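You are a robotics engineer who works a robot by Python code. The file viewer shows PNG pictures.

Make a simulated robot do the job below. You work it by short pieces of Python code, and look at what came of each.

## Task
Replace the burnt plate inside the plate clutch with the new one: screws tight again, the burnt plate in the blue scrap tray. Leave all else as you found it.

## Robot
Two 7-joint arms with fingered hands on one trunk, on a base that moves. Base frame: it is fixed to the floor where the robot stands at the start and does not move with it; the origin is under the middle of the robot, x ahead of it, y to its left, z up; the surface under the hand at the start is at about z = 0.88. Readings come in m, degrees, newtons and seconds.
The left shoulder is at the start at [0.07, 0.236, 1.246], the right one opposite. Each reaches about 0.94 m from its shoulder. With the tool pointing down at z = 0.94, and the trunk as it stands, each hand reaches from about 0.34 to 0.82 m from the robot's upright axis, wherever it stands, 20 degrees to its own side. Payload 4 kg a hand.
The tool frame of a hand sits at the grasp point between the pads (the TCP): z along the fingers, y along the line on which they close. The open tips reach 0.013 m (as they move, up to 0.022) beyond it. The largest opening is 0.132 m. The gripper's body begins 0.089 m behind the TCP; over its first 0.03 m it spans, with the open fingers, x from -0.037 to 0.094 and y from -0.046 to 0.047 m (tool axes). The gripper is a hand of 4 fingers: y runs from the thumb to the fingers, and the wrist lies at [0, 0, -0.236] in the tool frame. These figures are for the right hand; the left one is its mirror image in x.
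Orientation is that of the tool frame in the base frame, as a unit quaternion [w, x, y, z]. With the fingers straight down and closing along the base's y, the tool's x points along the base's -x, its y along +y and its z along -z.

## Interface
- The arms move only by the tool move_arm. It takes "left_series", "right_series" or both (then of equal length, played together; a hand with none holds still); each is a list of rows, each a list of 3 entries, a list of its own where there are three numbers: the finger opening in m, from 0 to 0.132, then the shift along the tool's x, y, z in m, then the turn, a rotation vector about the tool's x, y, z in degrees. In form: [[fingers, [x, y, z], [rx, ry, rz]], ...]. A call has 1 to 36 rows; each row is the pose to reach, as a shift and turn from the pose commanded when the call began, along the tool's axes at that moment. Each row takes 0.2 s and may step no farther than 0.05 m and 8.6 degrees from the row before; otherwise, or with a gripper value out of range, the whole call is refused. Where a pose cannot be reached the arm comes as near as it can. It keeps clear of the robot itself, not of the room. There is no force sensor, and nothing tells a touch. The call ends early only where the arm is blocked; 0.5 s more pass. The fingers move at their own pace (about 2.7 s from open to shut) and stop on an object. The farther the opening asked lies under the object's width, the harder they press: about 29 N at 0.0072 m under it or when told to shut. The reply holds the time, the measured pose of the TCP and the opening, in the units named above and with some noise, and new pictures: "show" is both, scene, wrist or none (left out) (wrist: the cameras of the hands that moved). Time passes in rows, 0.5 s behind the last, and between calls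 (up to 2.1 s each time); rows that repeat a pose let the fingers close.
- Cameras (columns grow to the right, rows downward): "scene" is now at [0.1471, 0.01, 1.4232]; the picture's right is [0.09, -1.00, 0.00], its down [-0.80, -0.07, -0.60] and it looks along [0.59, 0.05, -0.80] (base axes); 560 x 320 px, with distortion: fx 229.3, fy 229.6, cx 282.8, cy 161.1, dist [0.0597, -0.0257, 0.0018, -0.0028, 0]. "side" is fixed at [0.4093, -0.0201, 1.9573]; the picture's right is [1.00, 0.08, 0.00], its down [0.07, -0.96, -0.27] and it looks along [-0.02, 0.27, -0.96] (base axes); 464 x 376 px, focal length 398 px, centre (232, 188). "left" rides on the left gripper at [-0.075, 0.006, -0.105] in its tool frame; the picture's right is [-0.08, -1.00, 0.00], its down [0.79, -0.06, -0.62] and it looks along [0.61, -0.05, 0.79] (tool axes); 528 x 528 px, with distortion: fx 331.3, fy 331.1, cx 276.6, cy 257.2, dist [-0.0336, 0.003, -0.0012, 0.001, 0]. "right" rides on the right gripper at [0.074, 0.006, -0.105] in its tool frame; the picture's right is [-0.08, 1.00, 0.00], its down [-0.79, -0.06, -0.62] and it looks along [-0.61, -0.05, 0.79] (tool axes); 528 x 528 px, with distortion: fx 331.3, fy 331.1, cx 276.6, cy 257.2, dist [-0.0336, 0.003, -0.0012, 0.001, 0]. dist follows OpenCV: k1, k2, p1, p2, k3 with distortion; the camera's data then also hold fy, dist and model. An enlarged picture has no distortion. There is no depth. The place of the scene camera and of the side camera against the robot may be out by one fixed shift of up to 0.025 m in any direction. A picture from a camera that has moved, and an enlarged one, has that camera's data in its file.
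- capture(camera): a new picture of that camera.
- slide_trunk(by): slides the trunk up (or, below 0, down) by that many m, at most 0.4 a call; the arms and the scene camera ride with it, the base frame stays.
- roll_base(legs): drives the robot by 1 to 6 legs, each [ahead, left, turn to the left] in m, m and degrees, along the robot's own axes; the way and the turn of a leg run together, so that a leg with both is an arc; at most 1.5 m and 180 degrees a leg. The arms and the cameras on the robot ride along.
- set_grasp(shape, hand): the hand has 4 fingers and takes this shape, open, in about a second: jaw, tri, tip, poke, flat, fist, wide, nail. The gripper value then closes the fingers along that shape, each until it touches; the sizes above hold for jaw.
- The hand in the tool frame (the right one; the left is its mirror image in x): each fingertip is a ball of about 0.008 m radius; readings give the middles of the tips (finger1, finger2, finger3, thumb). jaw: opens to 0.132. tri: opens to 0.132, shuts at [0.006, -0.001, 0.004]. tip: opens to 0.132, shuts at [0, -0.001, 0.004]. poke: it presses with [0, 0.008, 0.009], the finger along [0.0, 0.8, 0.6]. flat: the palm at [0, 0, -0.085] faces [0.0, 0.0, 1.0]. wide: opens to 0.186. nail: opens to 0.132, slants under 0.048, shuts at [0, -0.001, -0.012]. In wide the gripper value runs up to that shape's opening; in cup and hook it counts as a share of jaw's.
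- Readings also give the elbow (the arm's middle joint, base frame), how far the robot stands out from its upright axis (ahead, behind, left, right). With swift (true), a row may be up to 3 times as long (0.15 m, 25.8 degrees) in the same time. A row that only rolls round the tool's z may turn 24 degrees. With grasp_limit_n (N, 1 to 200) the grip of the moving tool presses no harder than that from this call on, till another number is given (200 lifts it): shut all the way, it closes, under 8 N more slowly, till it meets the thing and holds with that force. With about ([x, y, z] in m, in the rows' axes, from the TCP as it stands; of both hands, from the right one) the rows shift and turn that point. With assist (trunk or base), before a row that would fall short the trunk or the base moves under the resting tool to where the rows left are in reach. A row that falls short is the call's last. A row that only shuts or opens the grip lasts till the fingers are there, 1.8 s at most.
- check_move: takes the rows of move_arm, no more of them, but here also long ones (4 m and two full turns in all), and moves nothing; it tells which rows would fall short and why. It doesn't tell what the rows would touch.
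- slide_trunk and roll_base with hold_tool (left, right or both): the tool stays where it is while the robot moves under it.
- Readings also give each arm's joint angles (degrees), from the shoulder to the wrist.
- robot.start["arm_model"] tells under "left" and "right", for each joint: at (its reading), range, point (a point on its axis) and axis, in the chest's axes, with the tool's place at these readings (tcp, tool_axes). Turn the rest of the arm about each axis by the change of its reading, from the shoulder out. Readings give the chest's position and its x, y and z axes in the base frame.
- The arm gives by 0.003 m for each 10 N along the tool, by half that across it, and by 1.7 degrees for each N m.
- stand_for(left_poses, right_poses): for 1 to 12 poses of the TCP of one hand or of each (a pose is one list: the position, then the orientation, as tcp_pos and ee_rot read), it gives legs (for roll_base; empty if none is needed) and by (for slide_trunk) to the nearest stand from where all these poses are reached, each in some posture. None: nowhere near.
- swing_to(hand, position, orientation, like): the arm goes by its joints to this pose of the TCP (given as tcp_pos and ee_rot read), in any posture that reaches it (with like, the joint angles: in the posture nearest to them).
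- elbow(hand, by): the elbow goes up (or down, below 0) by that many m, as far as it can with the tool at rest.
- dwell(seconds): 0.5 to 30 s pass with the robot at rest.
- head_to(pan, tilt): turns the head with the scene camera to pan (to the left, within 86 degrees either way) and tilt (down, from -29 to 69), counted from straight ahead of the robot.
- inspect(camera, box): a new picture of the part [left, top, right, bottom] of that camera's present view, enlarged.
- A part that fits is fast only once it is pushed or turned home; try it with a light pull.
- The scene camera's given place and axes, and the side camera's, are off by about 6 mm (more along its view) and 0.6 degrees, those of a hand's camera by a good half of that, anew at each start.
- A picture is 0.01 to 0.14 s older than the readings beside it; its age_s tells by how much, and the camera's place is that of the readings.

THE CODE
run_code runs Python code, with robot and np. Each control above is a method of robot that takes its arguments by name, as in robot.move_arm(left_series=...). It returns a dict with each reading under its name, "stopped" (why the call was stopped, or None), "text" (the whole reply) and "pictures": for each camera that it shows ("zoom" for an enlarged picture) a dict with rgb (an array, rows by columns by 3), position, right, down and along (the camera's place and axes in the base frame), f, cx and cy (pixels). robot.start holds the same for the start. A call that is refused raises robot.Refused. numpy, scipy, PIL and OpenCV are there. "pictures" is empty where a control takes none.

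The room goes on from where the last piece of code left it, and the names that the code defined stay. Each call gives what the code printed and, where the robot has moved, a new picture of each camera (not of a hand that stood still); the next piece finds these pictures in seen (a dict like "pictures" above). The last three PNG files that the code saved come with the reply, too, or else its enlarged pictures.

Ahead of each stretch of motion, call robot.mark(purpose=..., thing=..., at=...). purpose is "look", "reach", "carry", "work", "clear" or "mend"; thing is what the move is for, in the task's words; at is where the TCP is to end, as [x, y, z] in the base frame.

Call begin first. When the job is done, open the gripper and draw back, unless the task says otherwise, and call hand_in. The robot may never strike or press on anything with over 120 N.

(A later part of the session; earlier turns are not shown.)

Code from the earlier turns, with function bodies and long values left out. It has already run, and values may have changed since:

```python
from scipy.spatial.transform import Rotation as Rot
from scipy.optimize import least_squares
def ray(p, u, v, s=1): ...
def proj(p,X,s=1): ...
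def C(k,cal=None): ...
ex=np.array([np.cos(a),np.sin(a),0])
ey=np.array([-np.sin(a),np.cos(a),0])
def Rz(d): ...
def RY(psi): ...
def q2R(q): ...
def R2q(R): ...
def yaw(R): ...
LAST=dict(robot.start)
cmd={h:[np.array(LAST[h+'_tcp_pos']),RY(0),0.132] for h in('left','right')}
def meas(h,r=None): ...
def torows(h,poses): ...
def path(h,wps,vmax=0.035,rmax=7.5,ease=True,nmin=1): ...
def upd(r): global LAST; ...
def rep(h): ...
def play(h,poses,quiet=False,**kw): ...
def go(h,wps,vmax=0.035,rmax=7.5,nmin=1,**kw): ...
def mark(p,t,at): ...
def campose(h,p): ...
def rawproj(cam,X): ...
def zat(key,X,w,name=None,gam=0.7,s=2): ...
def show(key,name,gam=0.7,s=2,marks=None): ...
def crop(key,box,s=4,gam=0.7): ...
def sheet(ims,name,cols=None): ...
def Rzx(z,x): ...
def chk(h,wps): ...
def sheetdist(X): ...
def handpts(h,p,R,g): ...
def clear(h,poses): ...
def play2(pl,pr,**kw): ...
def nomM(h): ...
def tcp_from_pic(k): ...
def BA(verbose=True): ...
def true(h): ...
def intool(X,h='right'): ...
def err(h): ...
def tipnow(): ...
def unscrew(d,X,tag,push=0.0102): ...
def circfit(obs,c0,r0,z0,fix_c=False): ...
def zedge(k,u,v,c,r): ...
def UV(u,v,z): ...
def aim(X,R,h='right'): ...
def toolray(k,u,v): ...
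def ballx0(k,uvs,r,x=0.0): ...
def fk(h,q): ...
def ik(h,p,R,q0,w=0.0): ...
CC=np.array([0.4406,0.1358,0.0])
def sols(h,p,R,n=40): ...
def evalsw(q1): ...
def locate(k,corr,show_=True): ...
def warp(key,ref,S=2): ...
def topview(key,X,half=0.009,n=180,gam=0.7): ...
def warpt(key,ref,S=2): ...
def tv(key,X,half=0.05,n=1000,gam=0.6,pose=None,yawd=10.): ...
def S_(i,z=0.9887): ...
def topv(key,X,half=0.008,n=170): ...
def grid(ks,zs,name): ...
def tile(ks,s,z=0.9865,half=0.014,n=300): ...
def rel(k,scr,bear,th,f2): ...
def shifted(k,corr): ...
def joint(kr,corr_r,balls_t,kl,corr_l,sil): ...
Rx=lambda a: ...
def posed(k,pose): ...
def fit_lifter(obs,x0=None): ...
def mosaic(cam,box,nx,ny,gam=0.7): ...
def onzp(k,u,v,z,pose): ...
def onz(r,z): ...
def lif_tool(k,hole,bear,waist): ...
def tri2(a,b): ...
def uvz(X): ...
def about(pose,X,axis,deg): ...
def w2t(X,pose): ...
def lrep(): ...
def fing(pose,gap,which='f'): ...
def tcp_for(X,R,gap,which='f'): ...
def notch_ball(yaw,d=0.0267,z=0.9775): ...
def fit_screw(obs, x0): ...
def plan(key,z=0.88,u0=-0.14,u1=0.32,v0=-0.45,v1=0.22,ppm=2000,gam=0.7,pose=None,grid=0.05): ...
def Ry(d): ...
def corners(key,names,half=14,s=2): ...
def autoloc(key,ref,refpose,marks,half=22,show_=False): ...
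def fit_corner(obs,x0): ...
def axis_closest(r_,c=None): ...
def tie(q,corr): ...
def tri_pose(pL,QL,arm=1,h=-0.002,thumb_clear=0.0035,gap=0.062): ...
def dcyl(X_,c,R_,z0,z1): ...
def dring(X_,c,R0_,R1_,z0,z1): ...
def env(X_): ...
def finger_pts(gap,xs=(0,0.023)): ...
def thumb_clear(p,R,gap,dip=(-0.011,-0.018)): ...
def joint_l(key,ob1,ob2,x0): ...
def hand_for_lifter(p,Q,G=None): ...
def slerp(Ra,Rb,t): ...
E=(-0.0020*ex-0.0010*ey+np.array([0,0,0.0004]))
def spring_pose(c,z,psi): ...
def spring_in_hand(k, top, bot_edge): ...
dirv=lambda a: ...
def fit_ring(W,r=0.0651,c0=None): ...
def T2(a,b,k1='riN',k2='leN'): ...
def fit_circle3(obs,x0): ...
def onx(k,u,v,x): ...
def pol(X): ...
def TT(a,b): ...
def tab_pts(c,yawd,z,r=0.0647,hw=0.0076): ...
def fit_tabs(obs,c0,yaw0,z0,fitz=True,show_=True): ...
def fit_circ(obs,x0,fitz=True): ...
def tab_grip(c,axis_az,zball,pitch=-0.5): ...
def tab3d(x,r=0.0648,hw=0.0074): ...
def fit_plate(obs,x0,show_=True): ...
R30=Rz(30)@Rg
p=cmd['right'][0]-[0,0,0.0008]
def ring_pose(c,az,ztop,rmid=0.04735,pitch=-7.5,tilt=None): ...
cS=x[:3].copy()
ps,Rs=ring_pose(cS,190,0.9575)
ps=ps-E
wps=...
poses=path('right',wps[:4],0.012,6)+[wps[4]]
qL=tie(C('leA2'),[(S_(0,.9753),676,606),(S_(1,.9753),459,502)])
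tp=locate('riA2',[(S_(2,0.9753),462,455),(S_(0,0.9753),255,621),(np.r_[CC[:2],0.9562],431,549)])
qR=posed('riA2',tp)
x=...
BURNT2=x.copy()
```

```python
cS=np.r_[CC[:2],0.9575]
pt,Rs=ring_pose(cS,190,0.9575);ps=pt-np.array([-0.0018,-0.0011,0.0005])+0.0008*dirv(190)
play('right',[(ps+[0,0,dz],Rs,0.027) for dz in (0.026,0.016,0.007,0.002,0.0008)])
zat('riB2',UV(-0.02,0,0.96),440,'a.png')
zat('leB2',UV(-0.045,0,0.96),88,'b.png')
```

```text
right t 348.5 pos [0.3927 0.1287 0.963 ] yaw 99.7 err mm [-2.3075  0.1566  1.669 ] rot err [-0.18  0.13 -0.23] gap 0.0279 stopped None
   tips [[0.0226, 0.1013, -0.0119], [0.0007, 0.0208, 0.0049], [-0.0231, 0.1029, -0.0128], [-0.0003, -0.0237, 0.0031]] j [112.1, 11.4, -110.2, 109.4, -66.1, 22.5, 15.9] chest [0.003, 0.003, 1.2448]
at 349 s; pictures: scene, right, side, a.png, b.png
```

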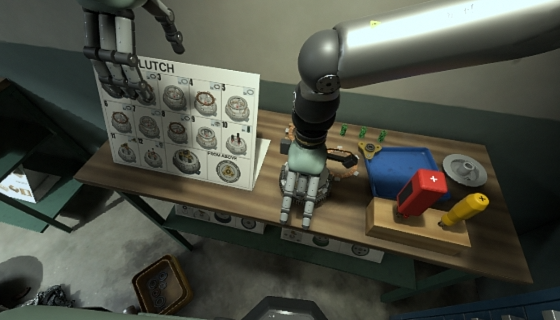

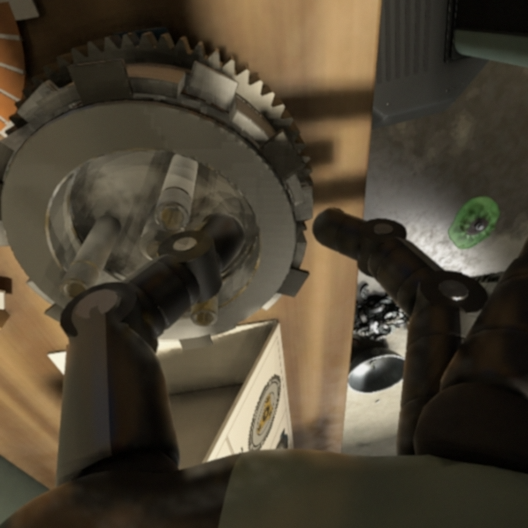

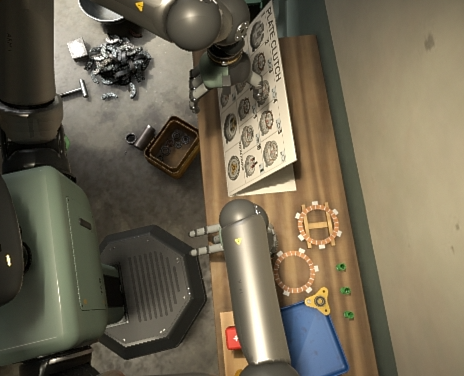

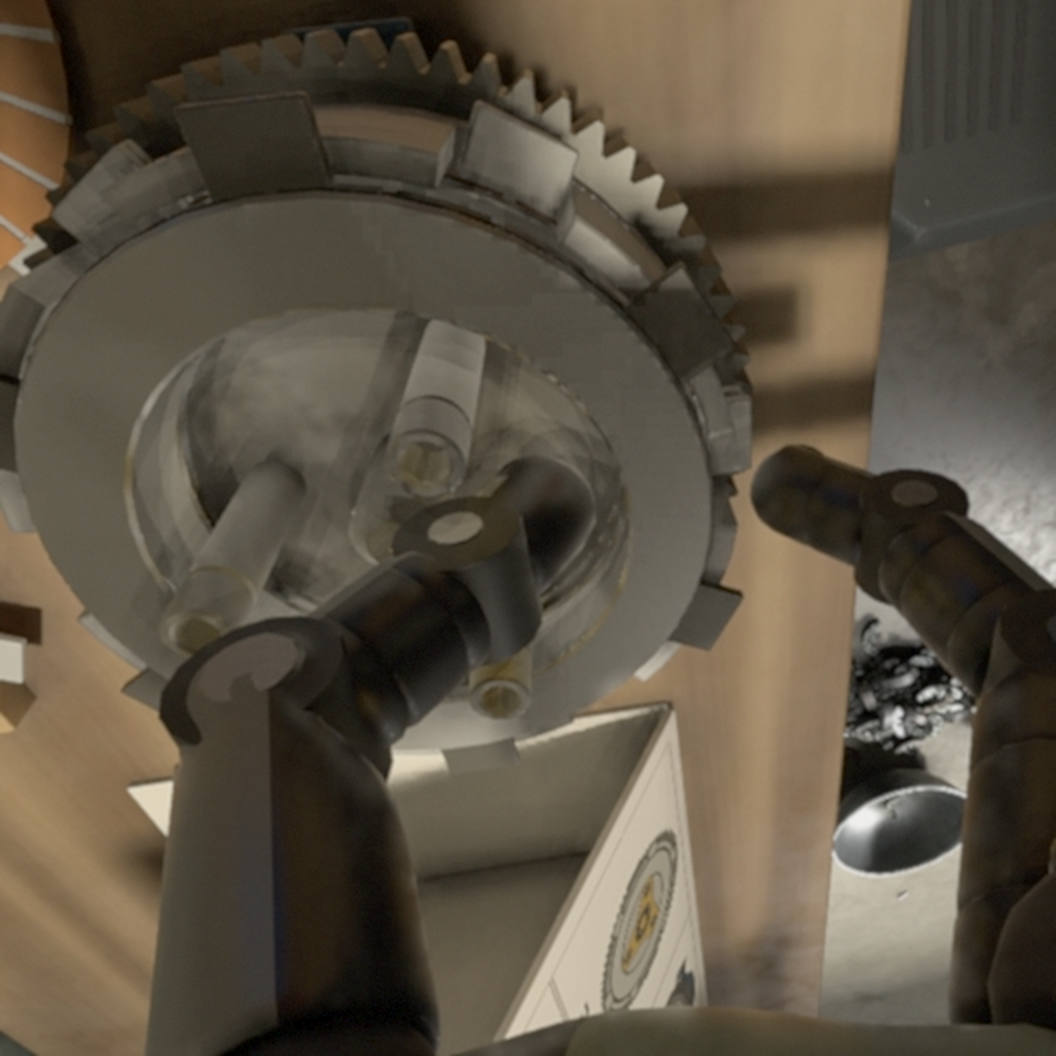

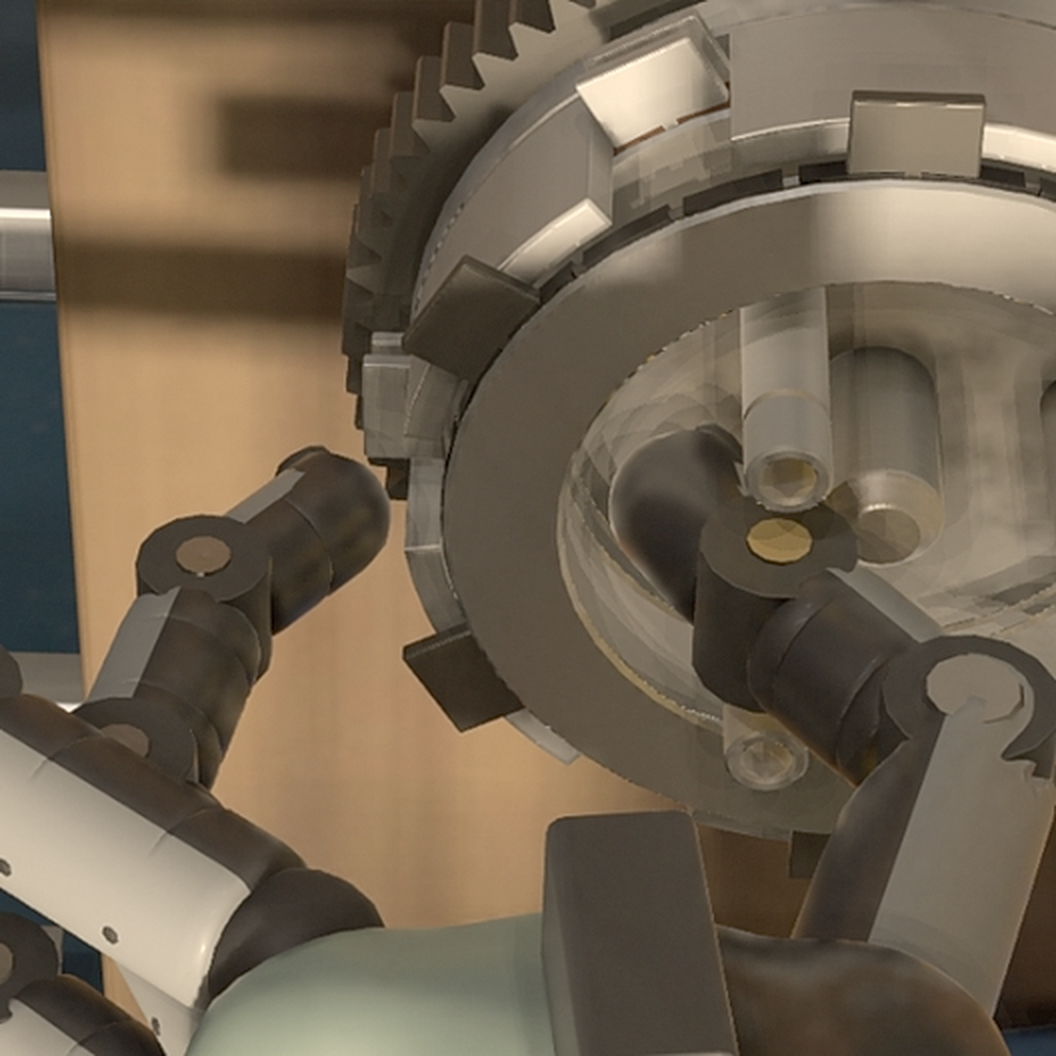

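```python
T2_=tab3d(BURNT2)[0]
T2_=tab_pts(CC,40.3,0.9555,0.0648,0.0074)
for k,v in T2_.items(): print(k,np.round(proj(C('riB2'),v,2)),end='; ')
print()
tp=locate('riB2',[(S_(2,0.9753),423,466),(S_(1,0.9753),501,699),(T2_[(4,'p')],175,107),(T2_[(4,'m')],306,95),(T2_[(2,'p')],742,592),(T2_[(2,'m')],710,650),(T2_[(3,'p')],682,266),(T2_[(0,'m')],121,689)])
qR=posed('riB2',tp)
qL=tie(C('leB2'),[(S_(1,.9753),787,476),(S_(2,.9753),767,759),(T2_[(3,'m')],403,657),(T2_[(3,'p')],463,731),(T2_[(2,'m')],467,262),(T2_[(1,'p')],853,98),(T2_[(1,'m')],984,101)])
def fit_ball(obs,r,x0):
    rs=[ray(q,u,v,2) for q,uvs in obs for u,v in uvs]
    s=least_squares(lambda X:[(np.linalg.norm(np.cross(d,X-o))-r)*1000 for o,d in rs],x0,x_scale=0.001);return s.x,np.round(s.fun,2)
f0=fing(tp,0.027);t0=fing(tp,0.027,'t')
fb,e=fit_ball([(qR,[(751,490),(765,458),(795,445),(765,523)]),(qL,[(390,510),(372,469),(372,556),(330,449)])],0.0082,f0);print('finger',uvz(fb),e,'model',uvz(f0))
tb,e=fit_ball([(qR,[(596,508),(580,474),(545,459),(585,545)]),(qL,[(610,500),(630,450),(632,552),(682,429)])],0.0093,t0);print('thumb',uvz(tb),e,'model',uvz(t0))
print('true-cmd',(tp[0]-cmd['right'][0])*1000)
```

```text
(0, 'p') [187. 723.]; (0, 'm') [116. 685.]; (1, 'p') [513. 758.]; (1, 'm') [447. 769.]; (2, 'p') [738. 593.]; (2, 'm') [704. 646.]; (3, 'p') [676. 262.]; (3, 'm') [729. 340.]; (4, 'p') [170. 101.]; (4, 'm') [294.  87.]; (5, 'p') [-68. 443.]; (5, 'm') [-74. 354.]; 
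locate: shift mm [ 0.9099 -0.4936 -0.4981] yaw -0.09 res [ 3.4 -2.1 -0.9 -0.9  1.9  0.7 -4.7 -1.   0.5  4.8 -1.2 -1.2  0.3  0.6  0.7 -0. ]
tie mm [ 1.1  -0.46] [ 1.2  3.4 -2.4  1.5 -0.  -1.5 -3.6 -2.7 -2.1 -0.3  4.6 -1.1  1.6  0.3]
finger [-69.7   0.5 958.7] [ 0.01  0.02 -0.16 -0.23  0.19  0.07 -0.1  -0.11] model [-68.9  -0.6 959.6]
thumb [-24.8   0.6 954.1] [ 0.16  0.16  0.03  0.16 -0.15 -0.04 -0.31 -0.21] model [-25.2  -0.7 954.8]
true-cmd [-1.0166 -1.6215  0.4468]
at 349 s; pictures: none, as the robot has not moved
```

```python
ps=cmd['right'][0]-0.0007*ex+[0,0,0.0005]
play('right',[(ps,Rs,0.02),(ps,Rs,0.006),(ps,Rs,0.004),(ps,Rs,0.004),(ps,Rs,0.004)],grasp_limit_n=8)
mark('carry','steel ring',np.r_[0.62,0.2,0.905])
play('right',[(ps+[0,0,dz],Rs,0.004) for dz in (0.002,0.005,0.008)])
zat('riC2',UV(-0.02,0,0.965),480,'a.png')
zat('leC2',UV(-0.0,0,0.96),130,'b.png')
zat('scC2',UV(-0.01,0,0.95),75,'c.png')
```

```text
right t 351.0 pos [0.3926 0.1286 0.9631] yaw 99.7 err mm [-1.7181  0.1781  1.269 ] rot err [-0.18  0.13 -0.23] gap 0.0099 stopped None
   tips [[0.023, 0.083, 0.0021], [0.0005, 0.01, 0.0037], [-0.0226, 0.084, 0.0022], [-0.0005, -0.0127, 0.0017]] j [112.1, 11.5, -110.2, 109.4, -66.1, 22.5, 15.9] chest [0.0029, 0.003, 1.2448]
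right t 352.0 pos [0.3931 0.1281 0.9688] yaw 99.7 err mm [-1.2181 -0.3219 -1.031 ] rot err [-0.18  0.13 -0.23] gap 0.0095 stopped None
   tips [[0.0232, 0.0776, 0.0037], [0.0002, 0.0078, 0.0044], [-0.0226, 0.084, 0.0022], [0.0002, -0.0128, 0.0022]] j [112.9, 11.7, -109.6, 109.6, -66.7, 23.4, 16.0] chest [0.0029, 0.0029, 1.2448]
at 352 s; pictures: scene, right, side, a.png, b.png, c.png
```

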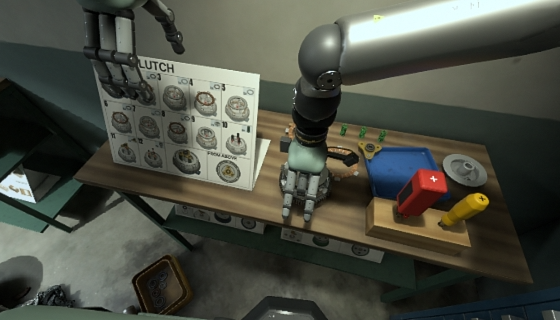

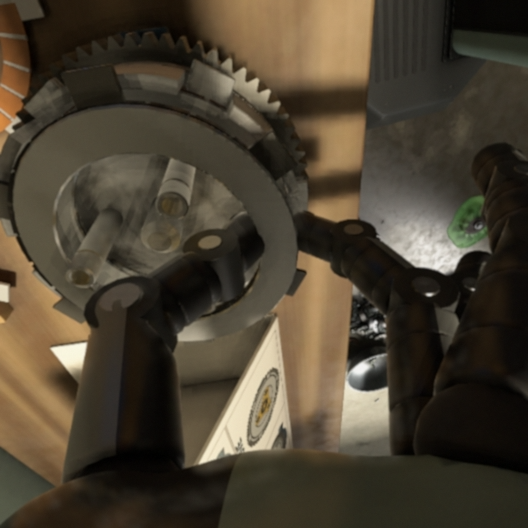

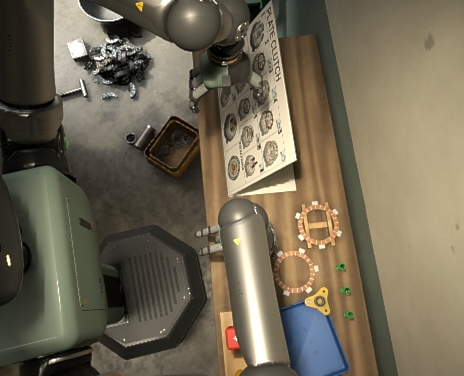

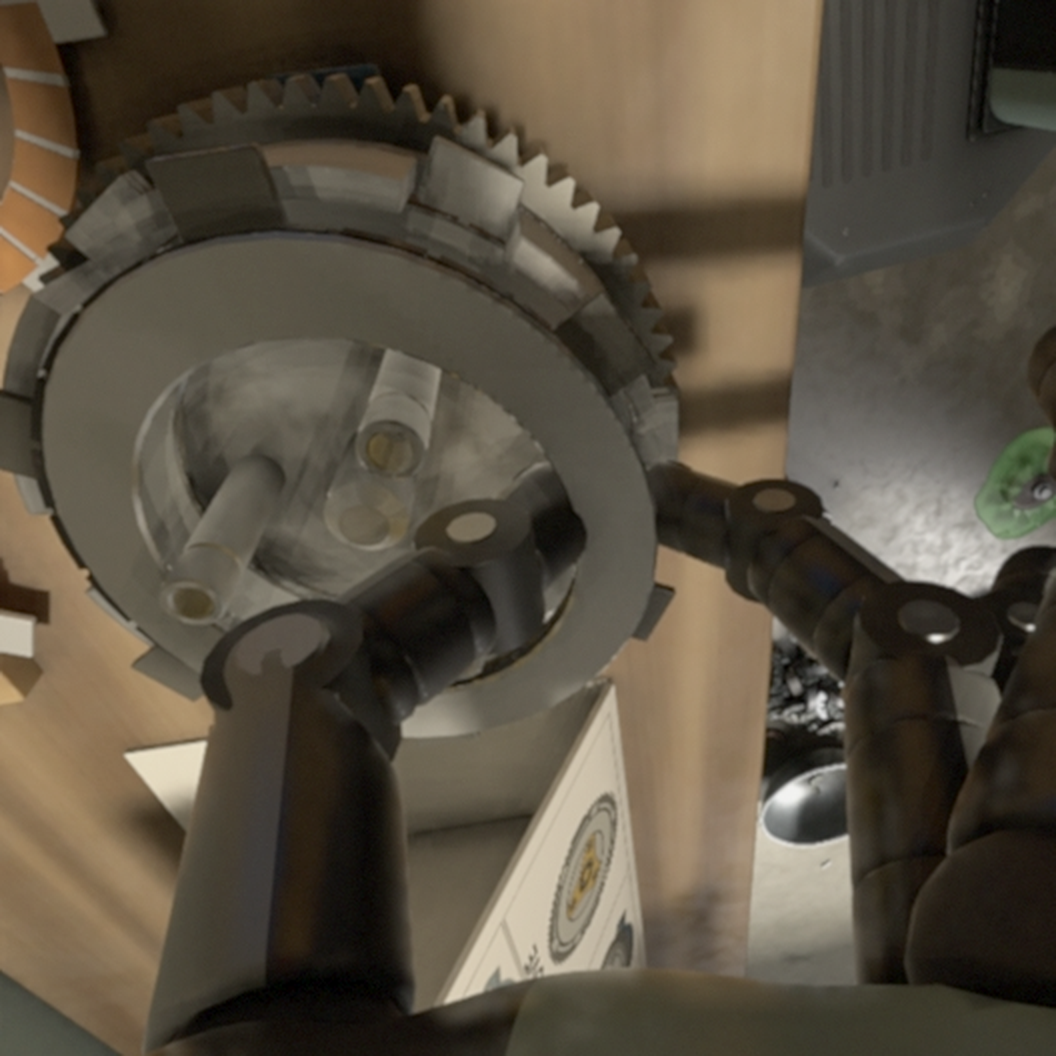

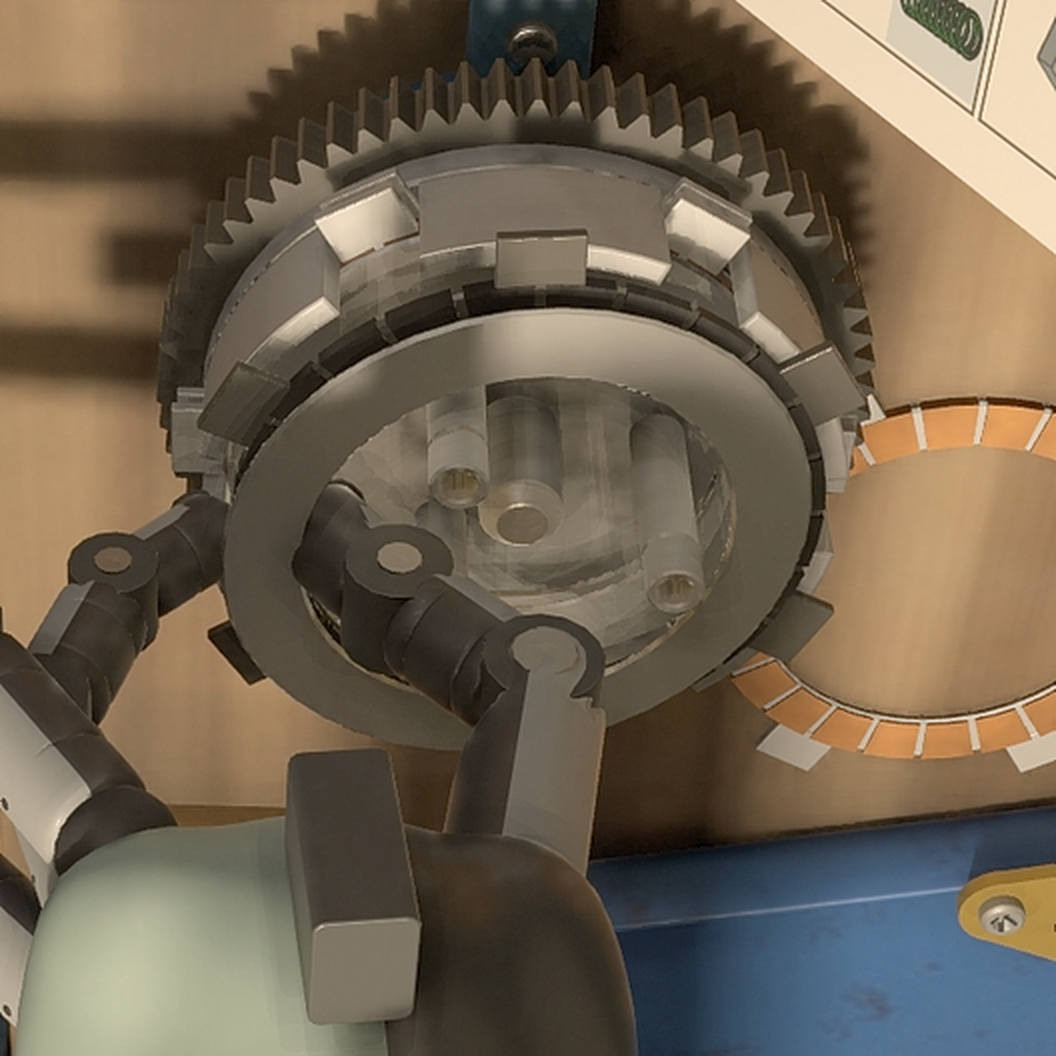

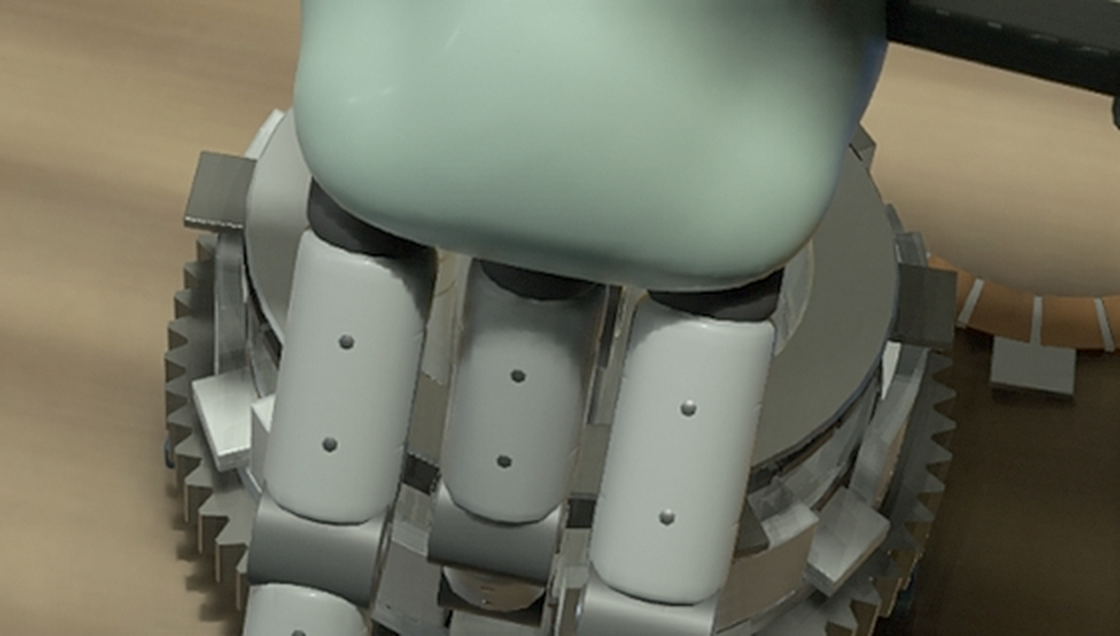

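```python
qL=tie(C('leC2'),[(S_(0,.9753),675,588),(S_(1,.9753),459,484)])
tp=locate('riC2',[(S_(2,0.9753),391,451),(S_(0,0.9753),194,601),(np.r_[CC[:2],0.9562],366,524)])
qR=posed('riC2',tp)
x=fit_plate([(qR,[(146,160),(257,147),(673,589),(647,639),(132,665),(193,699),(604,295)]),(qL,[(497,237),(587,235),(239,366),(198,418),(831,346),(869,396),(208,636),(250,685),(833,610),(790,660)])],np.r_[CC[:2],0.959,0,0,40.5])
def fit_ring3(obs,x0,show_=True):
    """obs: (q, R, [(u,v)]) ; x = centre(3), tilt(2 deg)"""
    def f(x):
        n=Rot.from_rotvec([x[3],x[4],0],degrees=True).apply([0,0,1]);r=[]
        for q,R_,uvs in obs:
            for u,v in uvs:
                o,d=ray(q,u,v,2);X=o+d*((x[:3]-o)@n)/(d@n);r.append((np.linalg.norm(X-x[:3])-R_)*1000)
        return r
    s=least_squares(f,x0,x_scale=[.001]*3+[1]*2,loss='soft_l1',f_scale=0.4)
    n=Rot.from_rotvec([s.x[3],s.x[4],0],degrees=True).apply([0,0,1])
    if show_: print('ring: centre',uvz(s.x[:3]),'slope up along u,v (deg)',np.round(-np.degrees([n@ex,n@ey]),1),'res',np.round(s.fun,1))
    return s.x,n
xs,ns=fit_ring3([(qL,0.0546,[(224,540),(812,510),(540,310),(300,405),(750,383),(680,696),(400,742),(270,668)]),(qL,0.0401,[(737,515),(540,377),(680,425),(380,435),(330,645)]),(qR,0.0546,[(42,430),(656,540),(300,235),(120,283),(550,335),(430,738),(600,678),(110,605)]),(qR,0.0401,[(134,470),(310,338),(200,367),(480,394),(560,478)])],np.r_[CC[:2],0.964,0,0])
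print('burnt',[(k,pol(v)) for k,v in tab3d(x)[0].items() if k[1]=='m'])
f0=tp[0]+tp[1]@np.array(LAST['right_fingertips'][1]);t0=tp[0]+tp[1]@np.array(LAST['right_fingertips'][3]);print('balls',uvz(f0),uvz(t0))
print('ring at pinch',uvz(xs[:3]-0.0546*ex+[0,0,0.0546*(ns@ex)]),uvz(xs[:3]-0.0401*ex+[0,0,0.0401*(ns@ex)]))
zat('leC3',UV(-0.047,0,0.965),50,'a.png');zat('riC3',UV(-0.047,0,0.965),130,'b.png',0.5)
```

```text
tie mm [1.07 0.05] [-0.2  0.8  0.2 -0.8]
locate: shift mm [ 1.0367 -0.7927  0.2703] yaw -0.03 res [ 0.   2.2 -0.4  1.3  0.4 -4.2]
plate: centre [  1.    0.8 959.3] tilt [-0.88  3.59] yaw 42.38 res [ 1.3  1.6 -4.3 -1.   1.1  3.7 -1.7  0.4 -0.3 -0.2  0.2 -0.  -2.3 -2.9  2.5 -1.2 -0.5 -2.1 -1.6 -0.3 -0.4  6.   1.5 -1.3 -3.5  3.7 -0.3 -0.1 -1.4
 -2.4  0.6  0.7 -1.4  0.3]
ring: centre [ -1.    0.6 966. ] slope up along u,v (deg) [-7.  1.] res [-0.6 -0.1  0.4  0.  -1.6  0.4 -0.4 -1.6  0.4  0.  -1.6 -1.   0.7 -0.6 -0.3  0.1 -0.1  0.1 -0.6  0.7  0.  -0.2 -0.  -0.2 -0.3  0.1]
burnt [((0, 'm'), array([ 66.4,  26.2, 955.4])), ((1, 'm'), array([ 66.1,  85.1, 958.7])), ((2, 'm'), array([ 64.8, 144.7, 962.6])), ((3, 'm'), array([ 63.8, 205.6, 963.2])), ((4, 'm'), array([ 64.3, 266.7, 959.8])), ((5, 'm'), array([ 65.5, 326.9, 955.9]))]
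balls [-56.9  -1.5 965.9] [-36.2  -1.5 965.4]
ring at pinch [-55.6   0.6 972.7] [-41.1   0.6 970.9]
at 352 s; pictures: a.png, b.png
```

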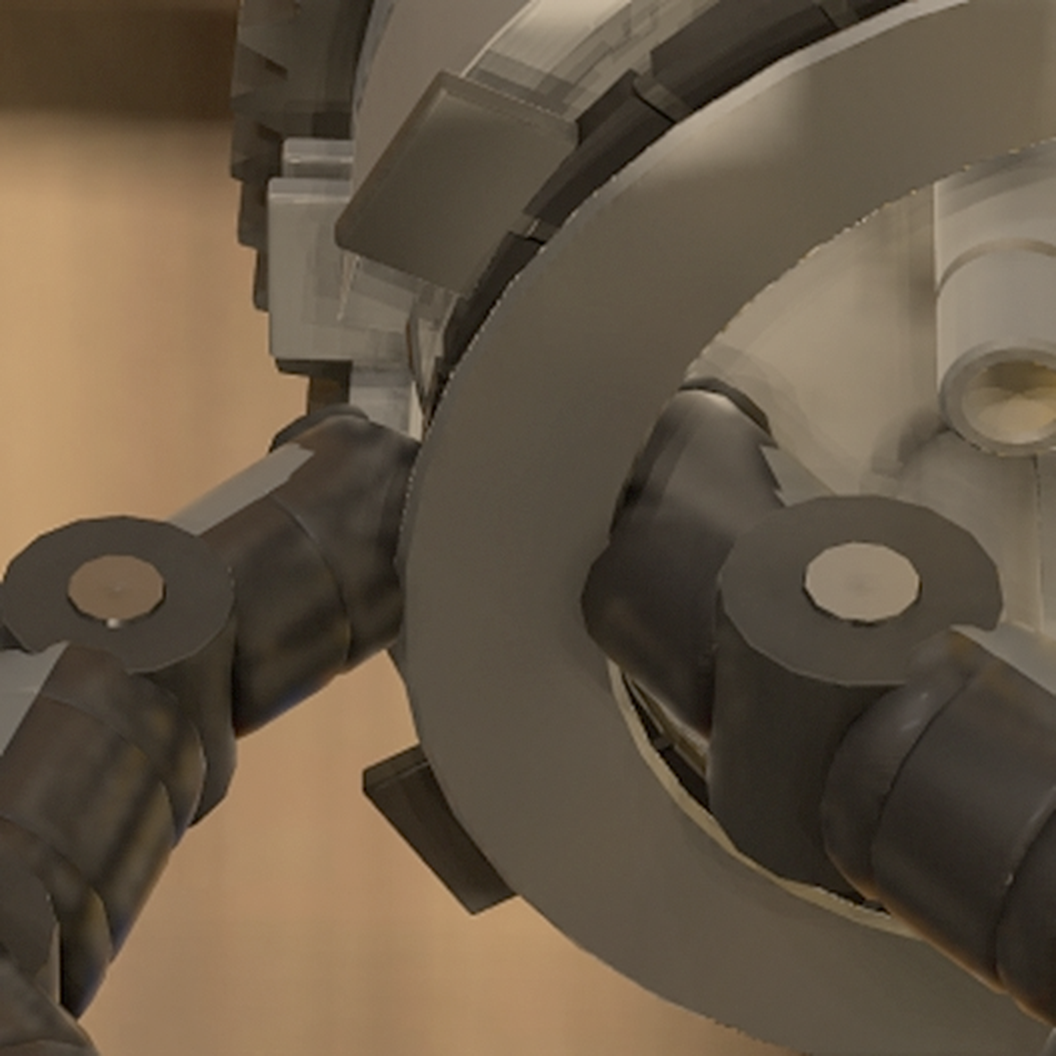

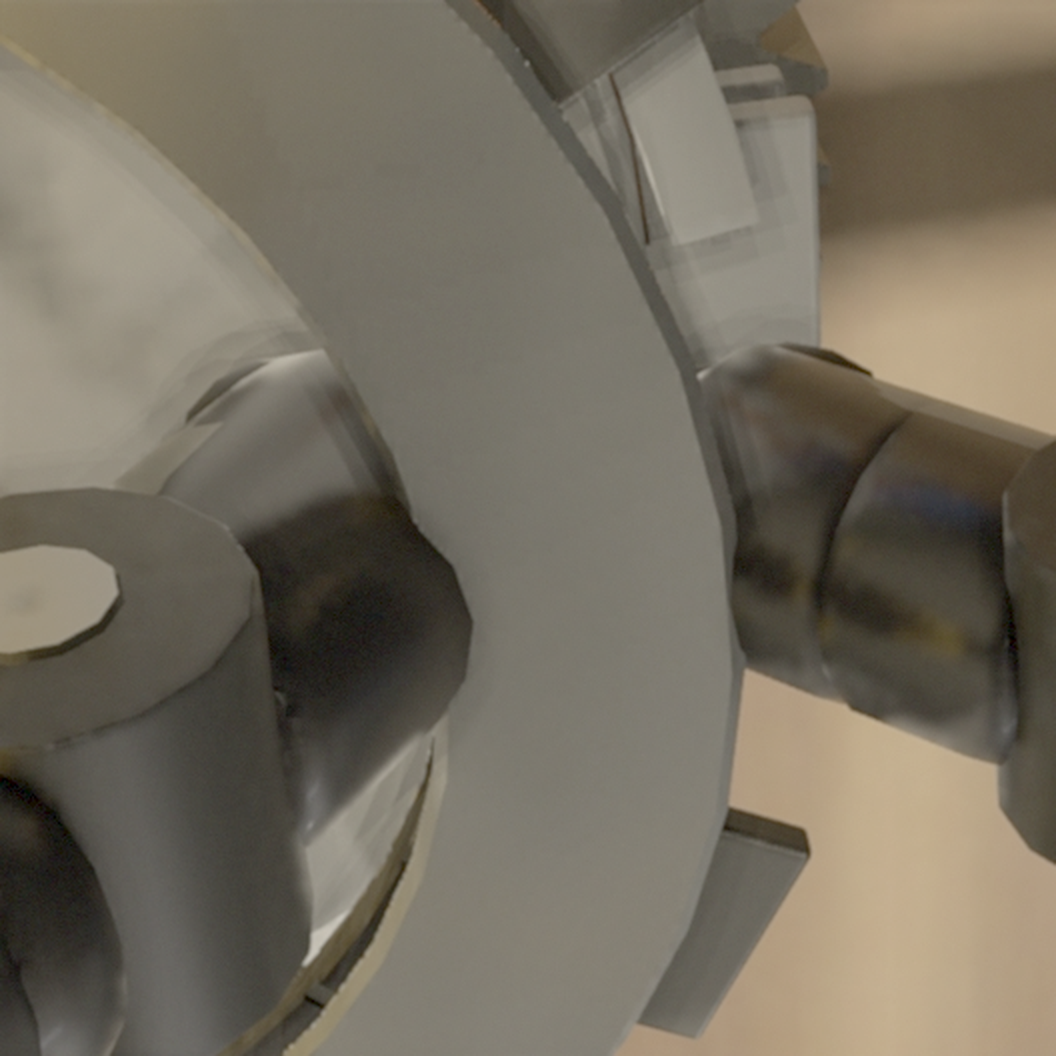

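```python
mark('mend','steel ring',ps)
play('right',[(ps+[0,0,0.004],Rs,0.004),(ps+[0,0,0.001],Rs,0.004)],quiet=True)
play('right',[(ps+[0,0,0.001],Rs,0.013),(ps+[0,0,0.001],Rs,0.018),(ps+[0,0,0.001],Rs,0.024),(ps+[0,0,0.001],Rs,0.024),(ps+[0,0,0.001],Rs,0.024)],grasp_limit_n=5)
zat('riD2',UV(-0.02,0,0.96),480,'a.png')
zat('leD2',UV(-0.0,0,0.96),130,'b.png')
zat('leD3',UV(-0.047,0,0.96),60,'c.png')
```

```text
right t 354.8 pos [0.3933 0.1281 0.9636] yaw 99.7 err mm [-1.0181 -0.3219  0.769 ] rot err [-0.18  0.13 -0.23] gap 0.0224 stopped None
   tips [[0.0227, 0.1021, -0.0124], [-0.0003, 0.0196, 0.0051], [-0.0223, 0.1002, -0.0093], [0.0002, -0.0223, 0.004]] j [112.2, 11.6, -110.0, 109.6, -66.3, 22.5, 16.0] chest [0.0029, 0.003, 1.2448]
at 355 s; pictures: scene, right, side, a.png, b.png, c.png
```

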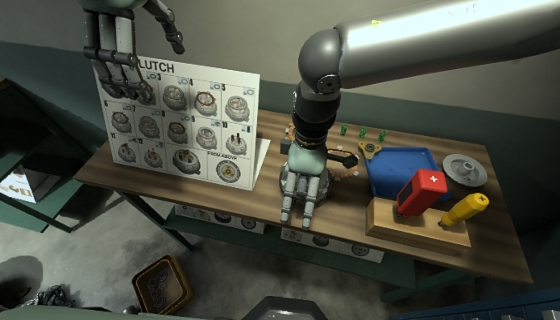

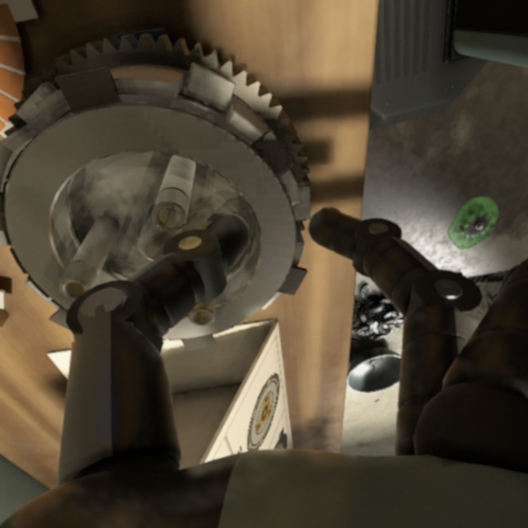

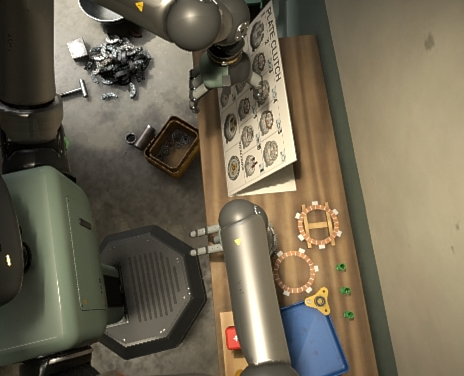

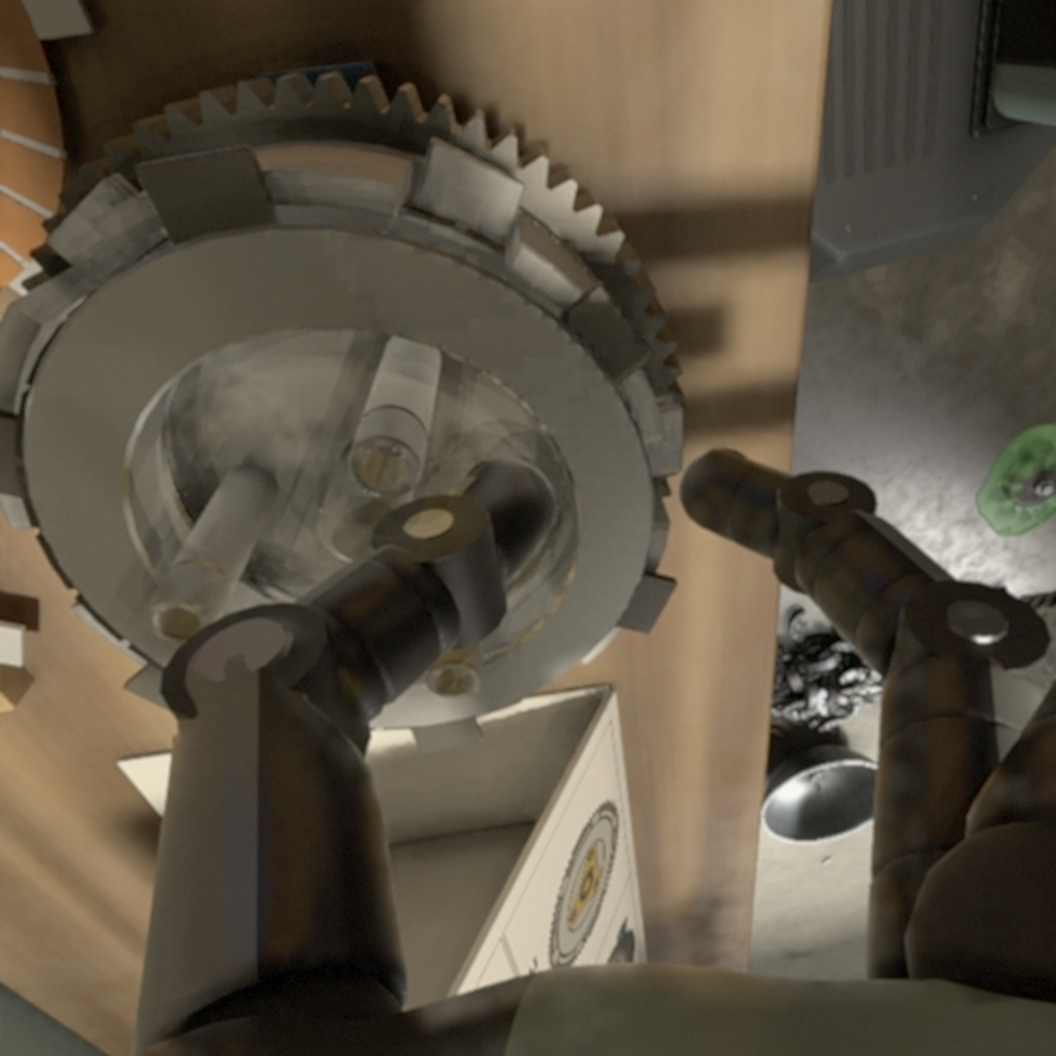

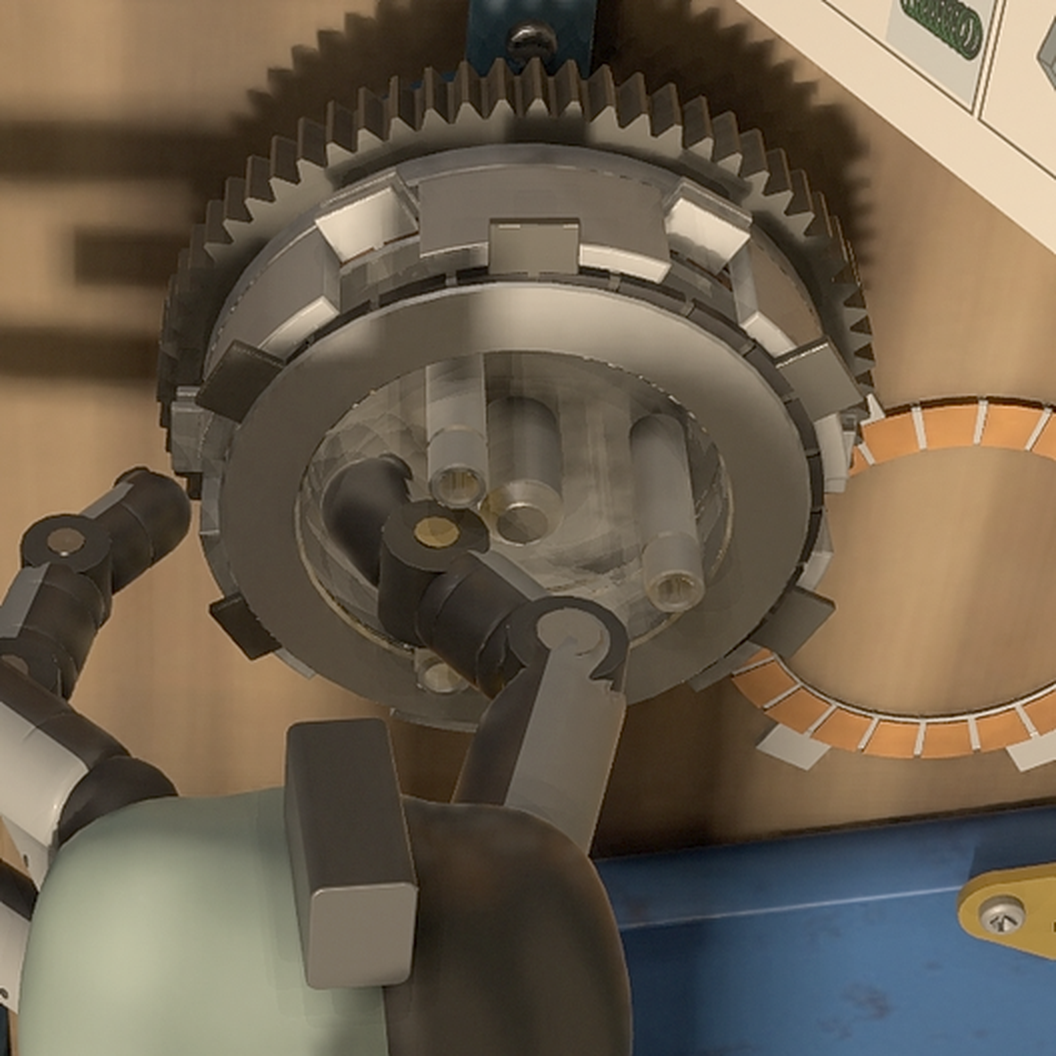

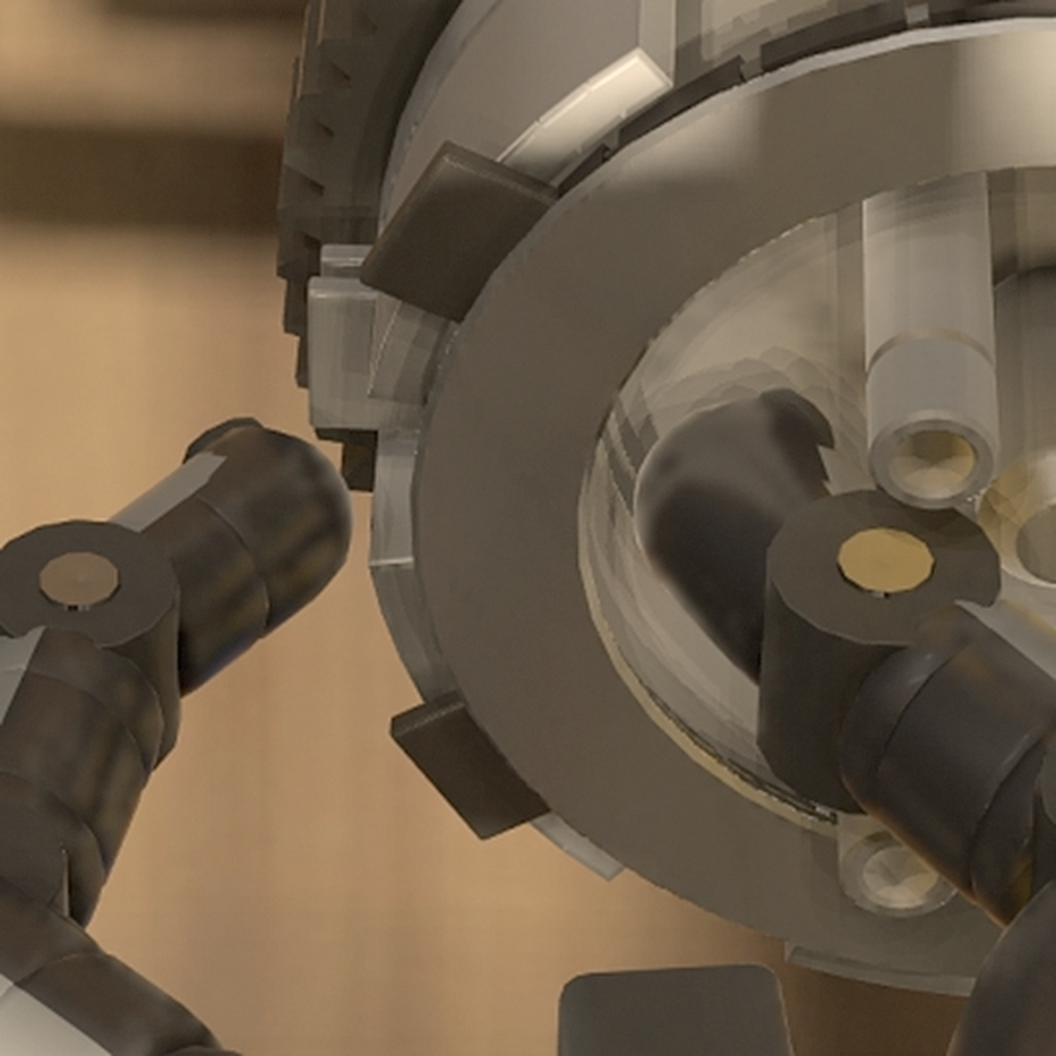

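```python
qL=tie(C('leD2'),[(S_(0,.9753),674,587),(S_(1,.9753),458,484)])
qL3=tie(C('leD3'),[(S_(1,.9753),932,458),(S_(2,.9753),898,872)])
tp=locate('riD2',[(S_(2,0.9753),383,465),(S_(0,0.9753),181,623),(S_(1,0.9753),454,679)])
qR=posed('riD2',tp)
x=fit_plate([(qR,[(137,166),(248,147),(677,577),(648,632),(126,686),(599,288)]),(qL,[(491,224),(579,223),(234,343),(195,396),(829,344),(869,396),(209,608),(253,660),(835,605),(795,656)])],np.r_[CC[:2],0.9555,0,0,42])
BURNT2=x.copy()
xs,ns=fit_ring3([(qL,0.0546,[(218,510),(808,500),(520,284),(290,365),(750,368),(680,676),(400,722),(300,663)]),(qL,0.0401,[(733,505),(294,505),(520,351),(680,408),(360,402),(330,612)]),(qR,0.0546,[(22,440),(653,520),(300,229),(110,280),(550,323),(420,726),(580,663),(100,610)]),(qR,0.0401,[(122,480),(310,327),(190,362),(480,369),(579,520),(540,630)])],np.r_[CC[:2],0.957,0,0])
f0=fing(tp,0.024);t0=fing(tp,0.024,'t')
fb,e=fit_ball([(qR,[(681,490),(694,461),(722,448),(694,520)]),(qL3,[(353,517),(326,453),(326,583),(265,425)])],0.0082,f0);print('finger',uvz(fb),e,'model',uvz(f0))
tb,e=fit_ball([(qR,[(555,506),(540,474),(508,460),(546,537)]),(qL3,[(634,500),(663,428),(664,573),(735,397)])],0.0093,t0);print('thumb',uvz(tb),e,'model',uvz(t0))
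print('true-cmd',(tp[0]-cmd['right'][0])*1000)
zat('scD2',UV(0,0.055,0.957),30,'a.png')
zat('leD4',UV(0,0.057,0.957),30,'b.png')
```

```text
tie mm [1.22 0.03] [-0.2  1.3  0.2 -1.3]
tie mm [ 1.19 -0.41] [ 0.3  0.4 -0.3 -0.4]
locate: shift mm [ 1.1369 -0.156   0.6832] yaw -0.69 res [ 0.1  1.1 -0.8 -1.   0.8 -0.2]
plate: centre [  0.7   1.6 956. ] tilt [0.66 0.16] yaw 42.88 res [-3.  -0.4 -5.3 -0.9  1.3  6.4  2.9  0.7 -0.9  3.2 -0.2 -6.   2.1 -1.9  1.2 -1.2 -0.1 -0.7  0.3  2.3  0.9 -3.1 -5.   0.8 -1.  -0.8 -4.  -5.5 -1.
  1.  -6.  -2.4]
ring: centre [ -1.7   0.  958.8] slope up along u,v (deg) [-1.3 -0.4] res [-0.4 -0.1 -0.2  0.3 -0.5 -1.8  1.2 -1.3  0.6  0.3 -0.3 -0.7  0.1  0.3 -0.1 -0.8 -0.8 -0.4 -1.3 -0.  -0.7 -0.3  0.2 -0.1  0.1  0.3 -0.5  0.2]
finger [-69.2   0.3 959.9] [-0.07 -0.13 -0.08 -0.33  0.29  0.19 -0.01 -0.11] model [-68.5  -0.1 960.2]
thumb [-27.7   0.1 955.3] [ 0.05  0.01  0.02  0.03  0.06  0.09 -0.26 -0.24] model [-27.8  -0.7 955.9]
true-cmd [-1.4757 -1.4287 -0.1927]
at 355 s; pictures: a.png, b.png
```

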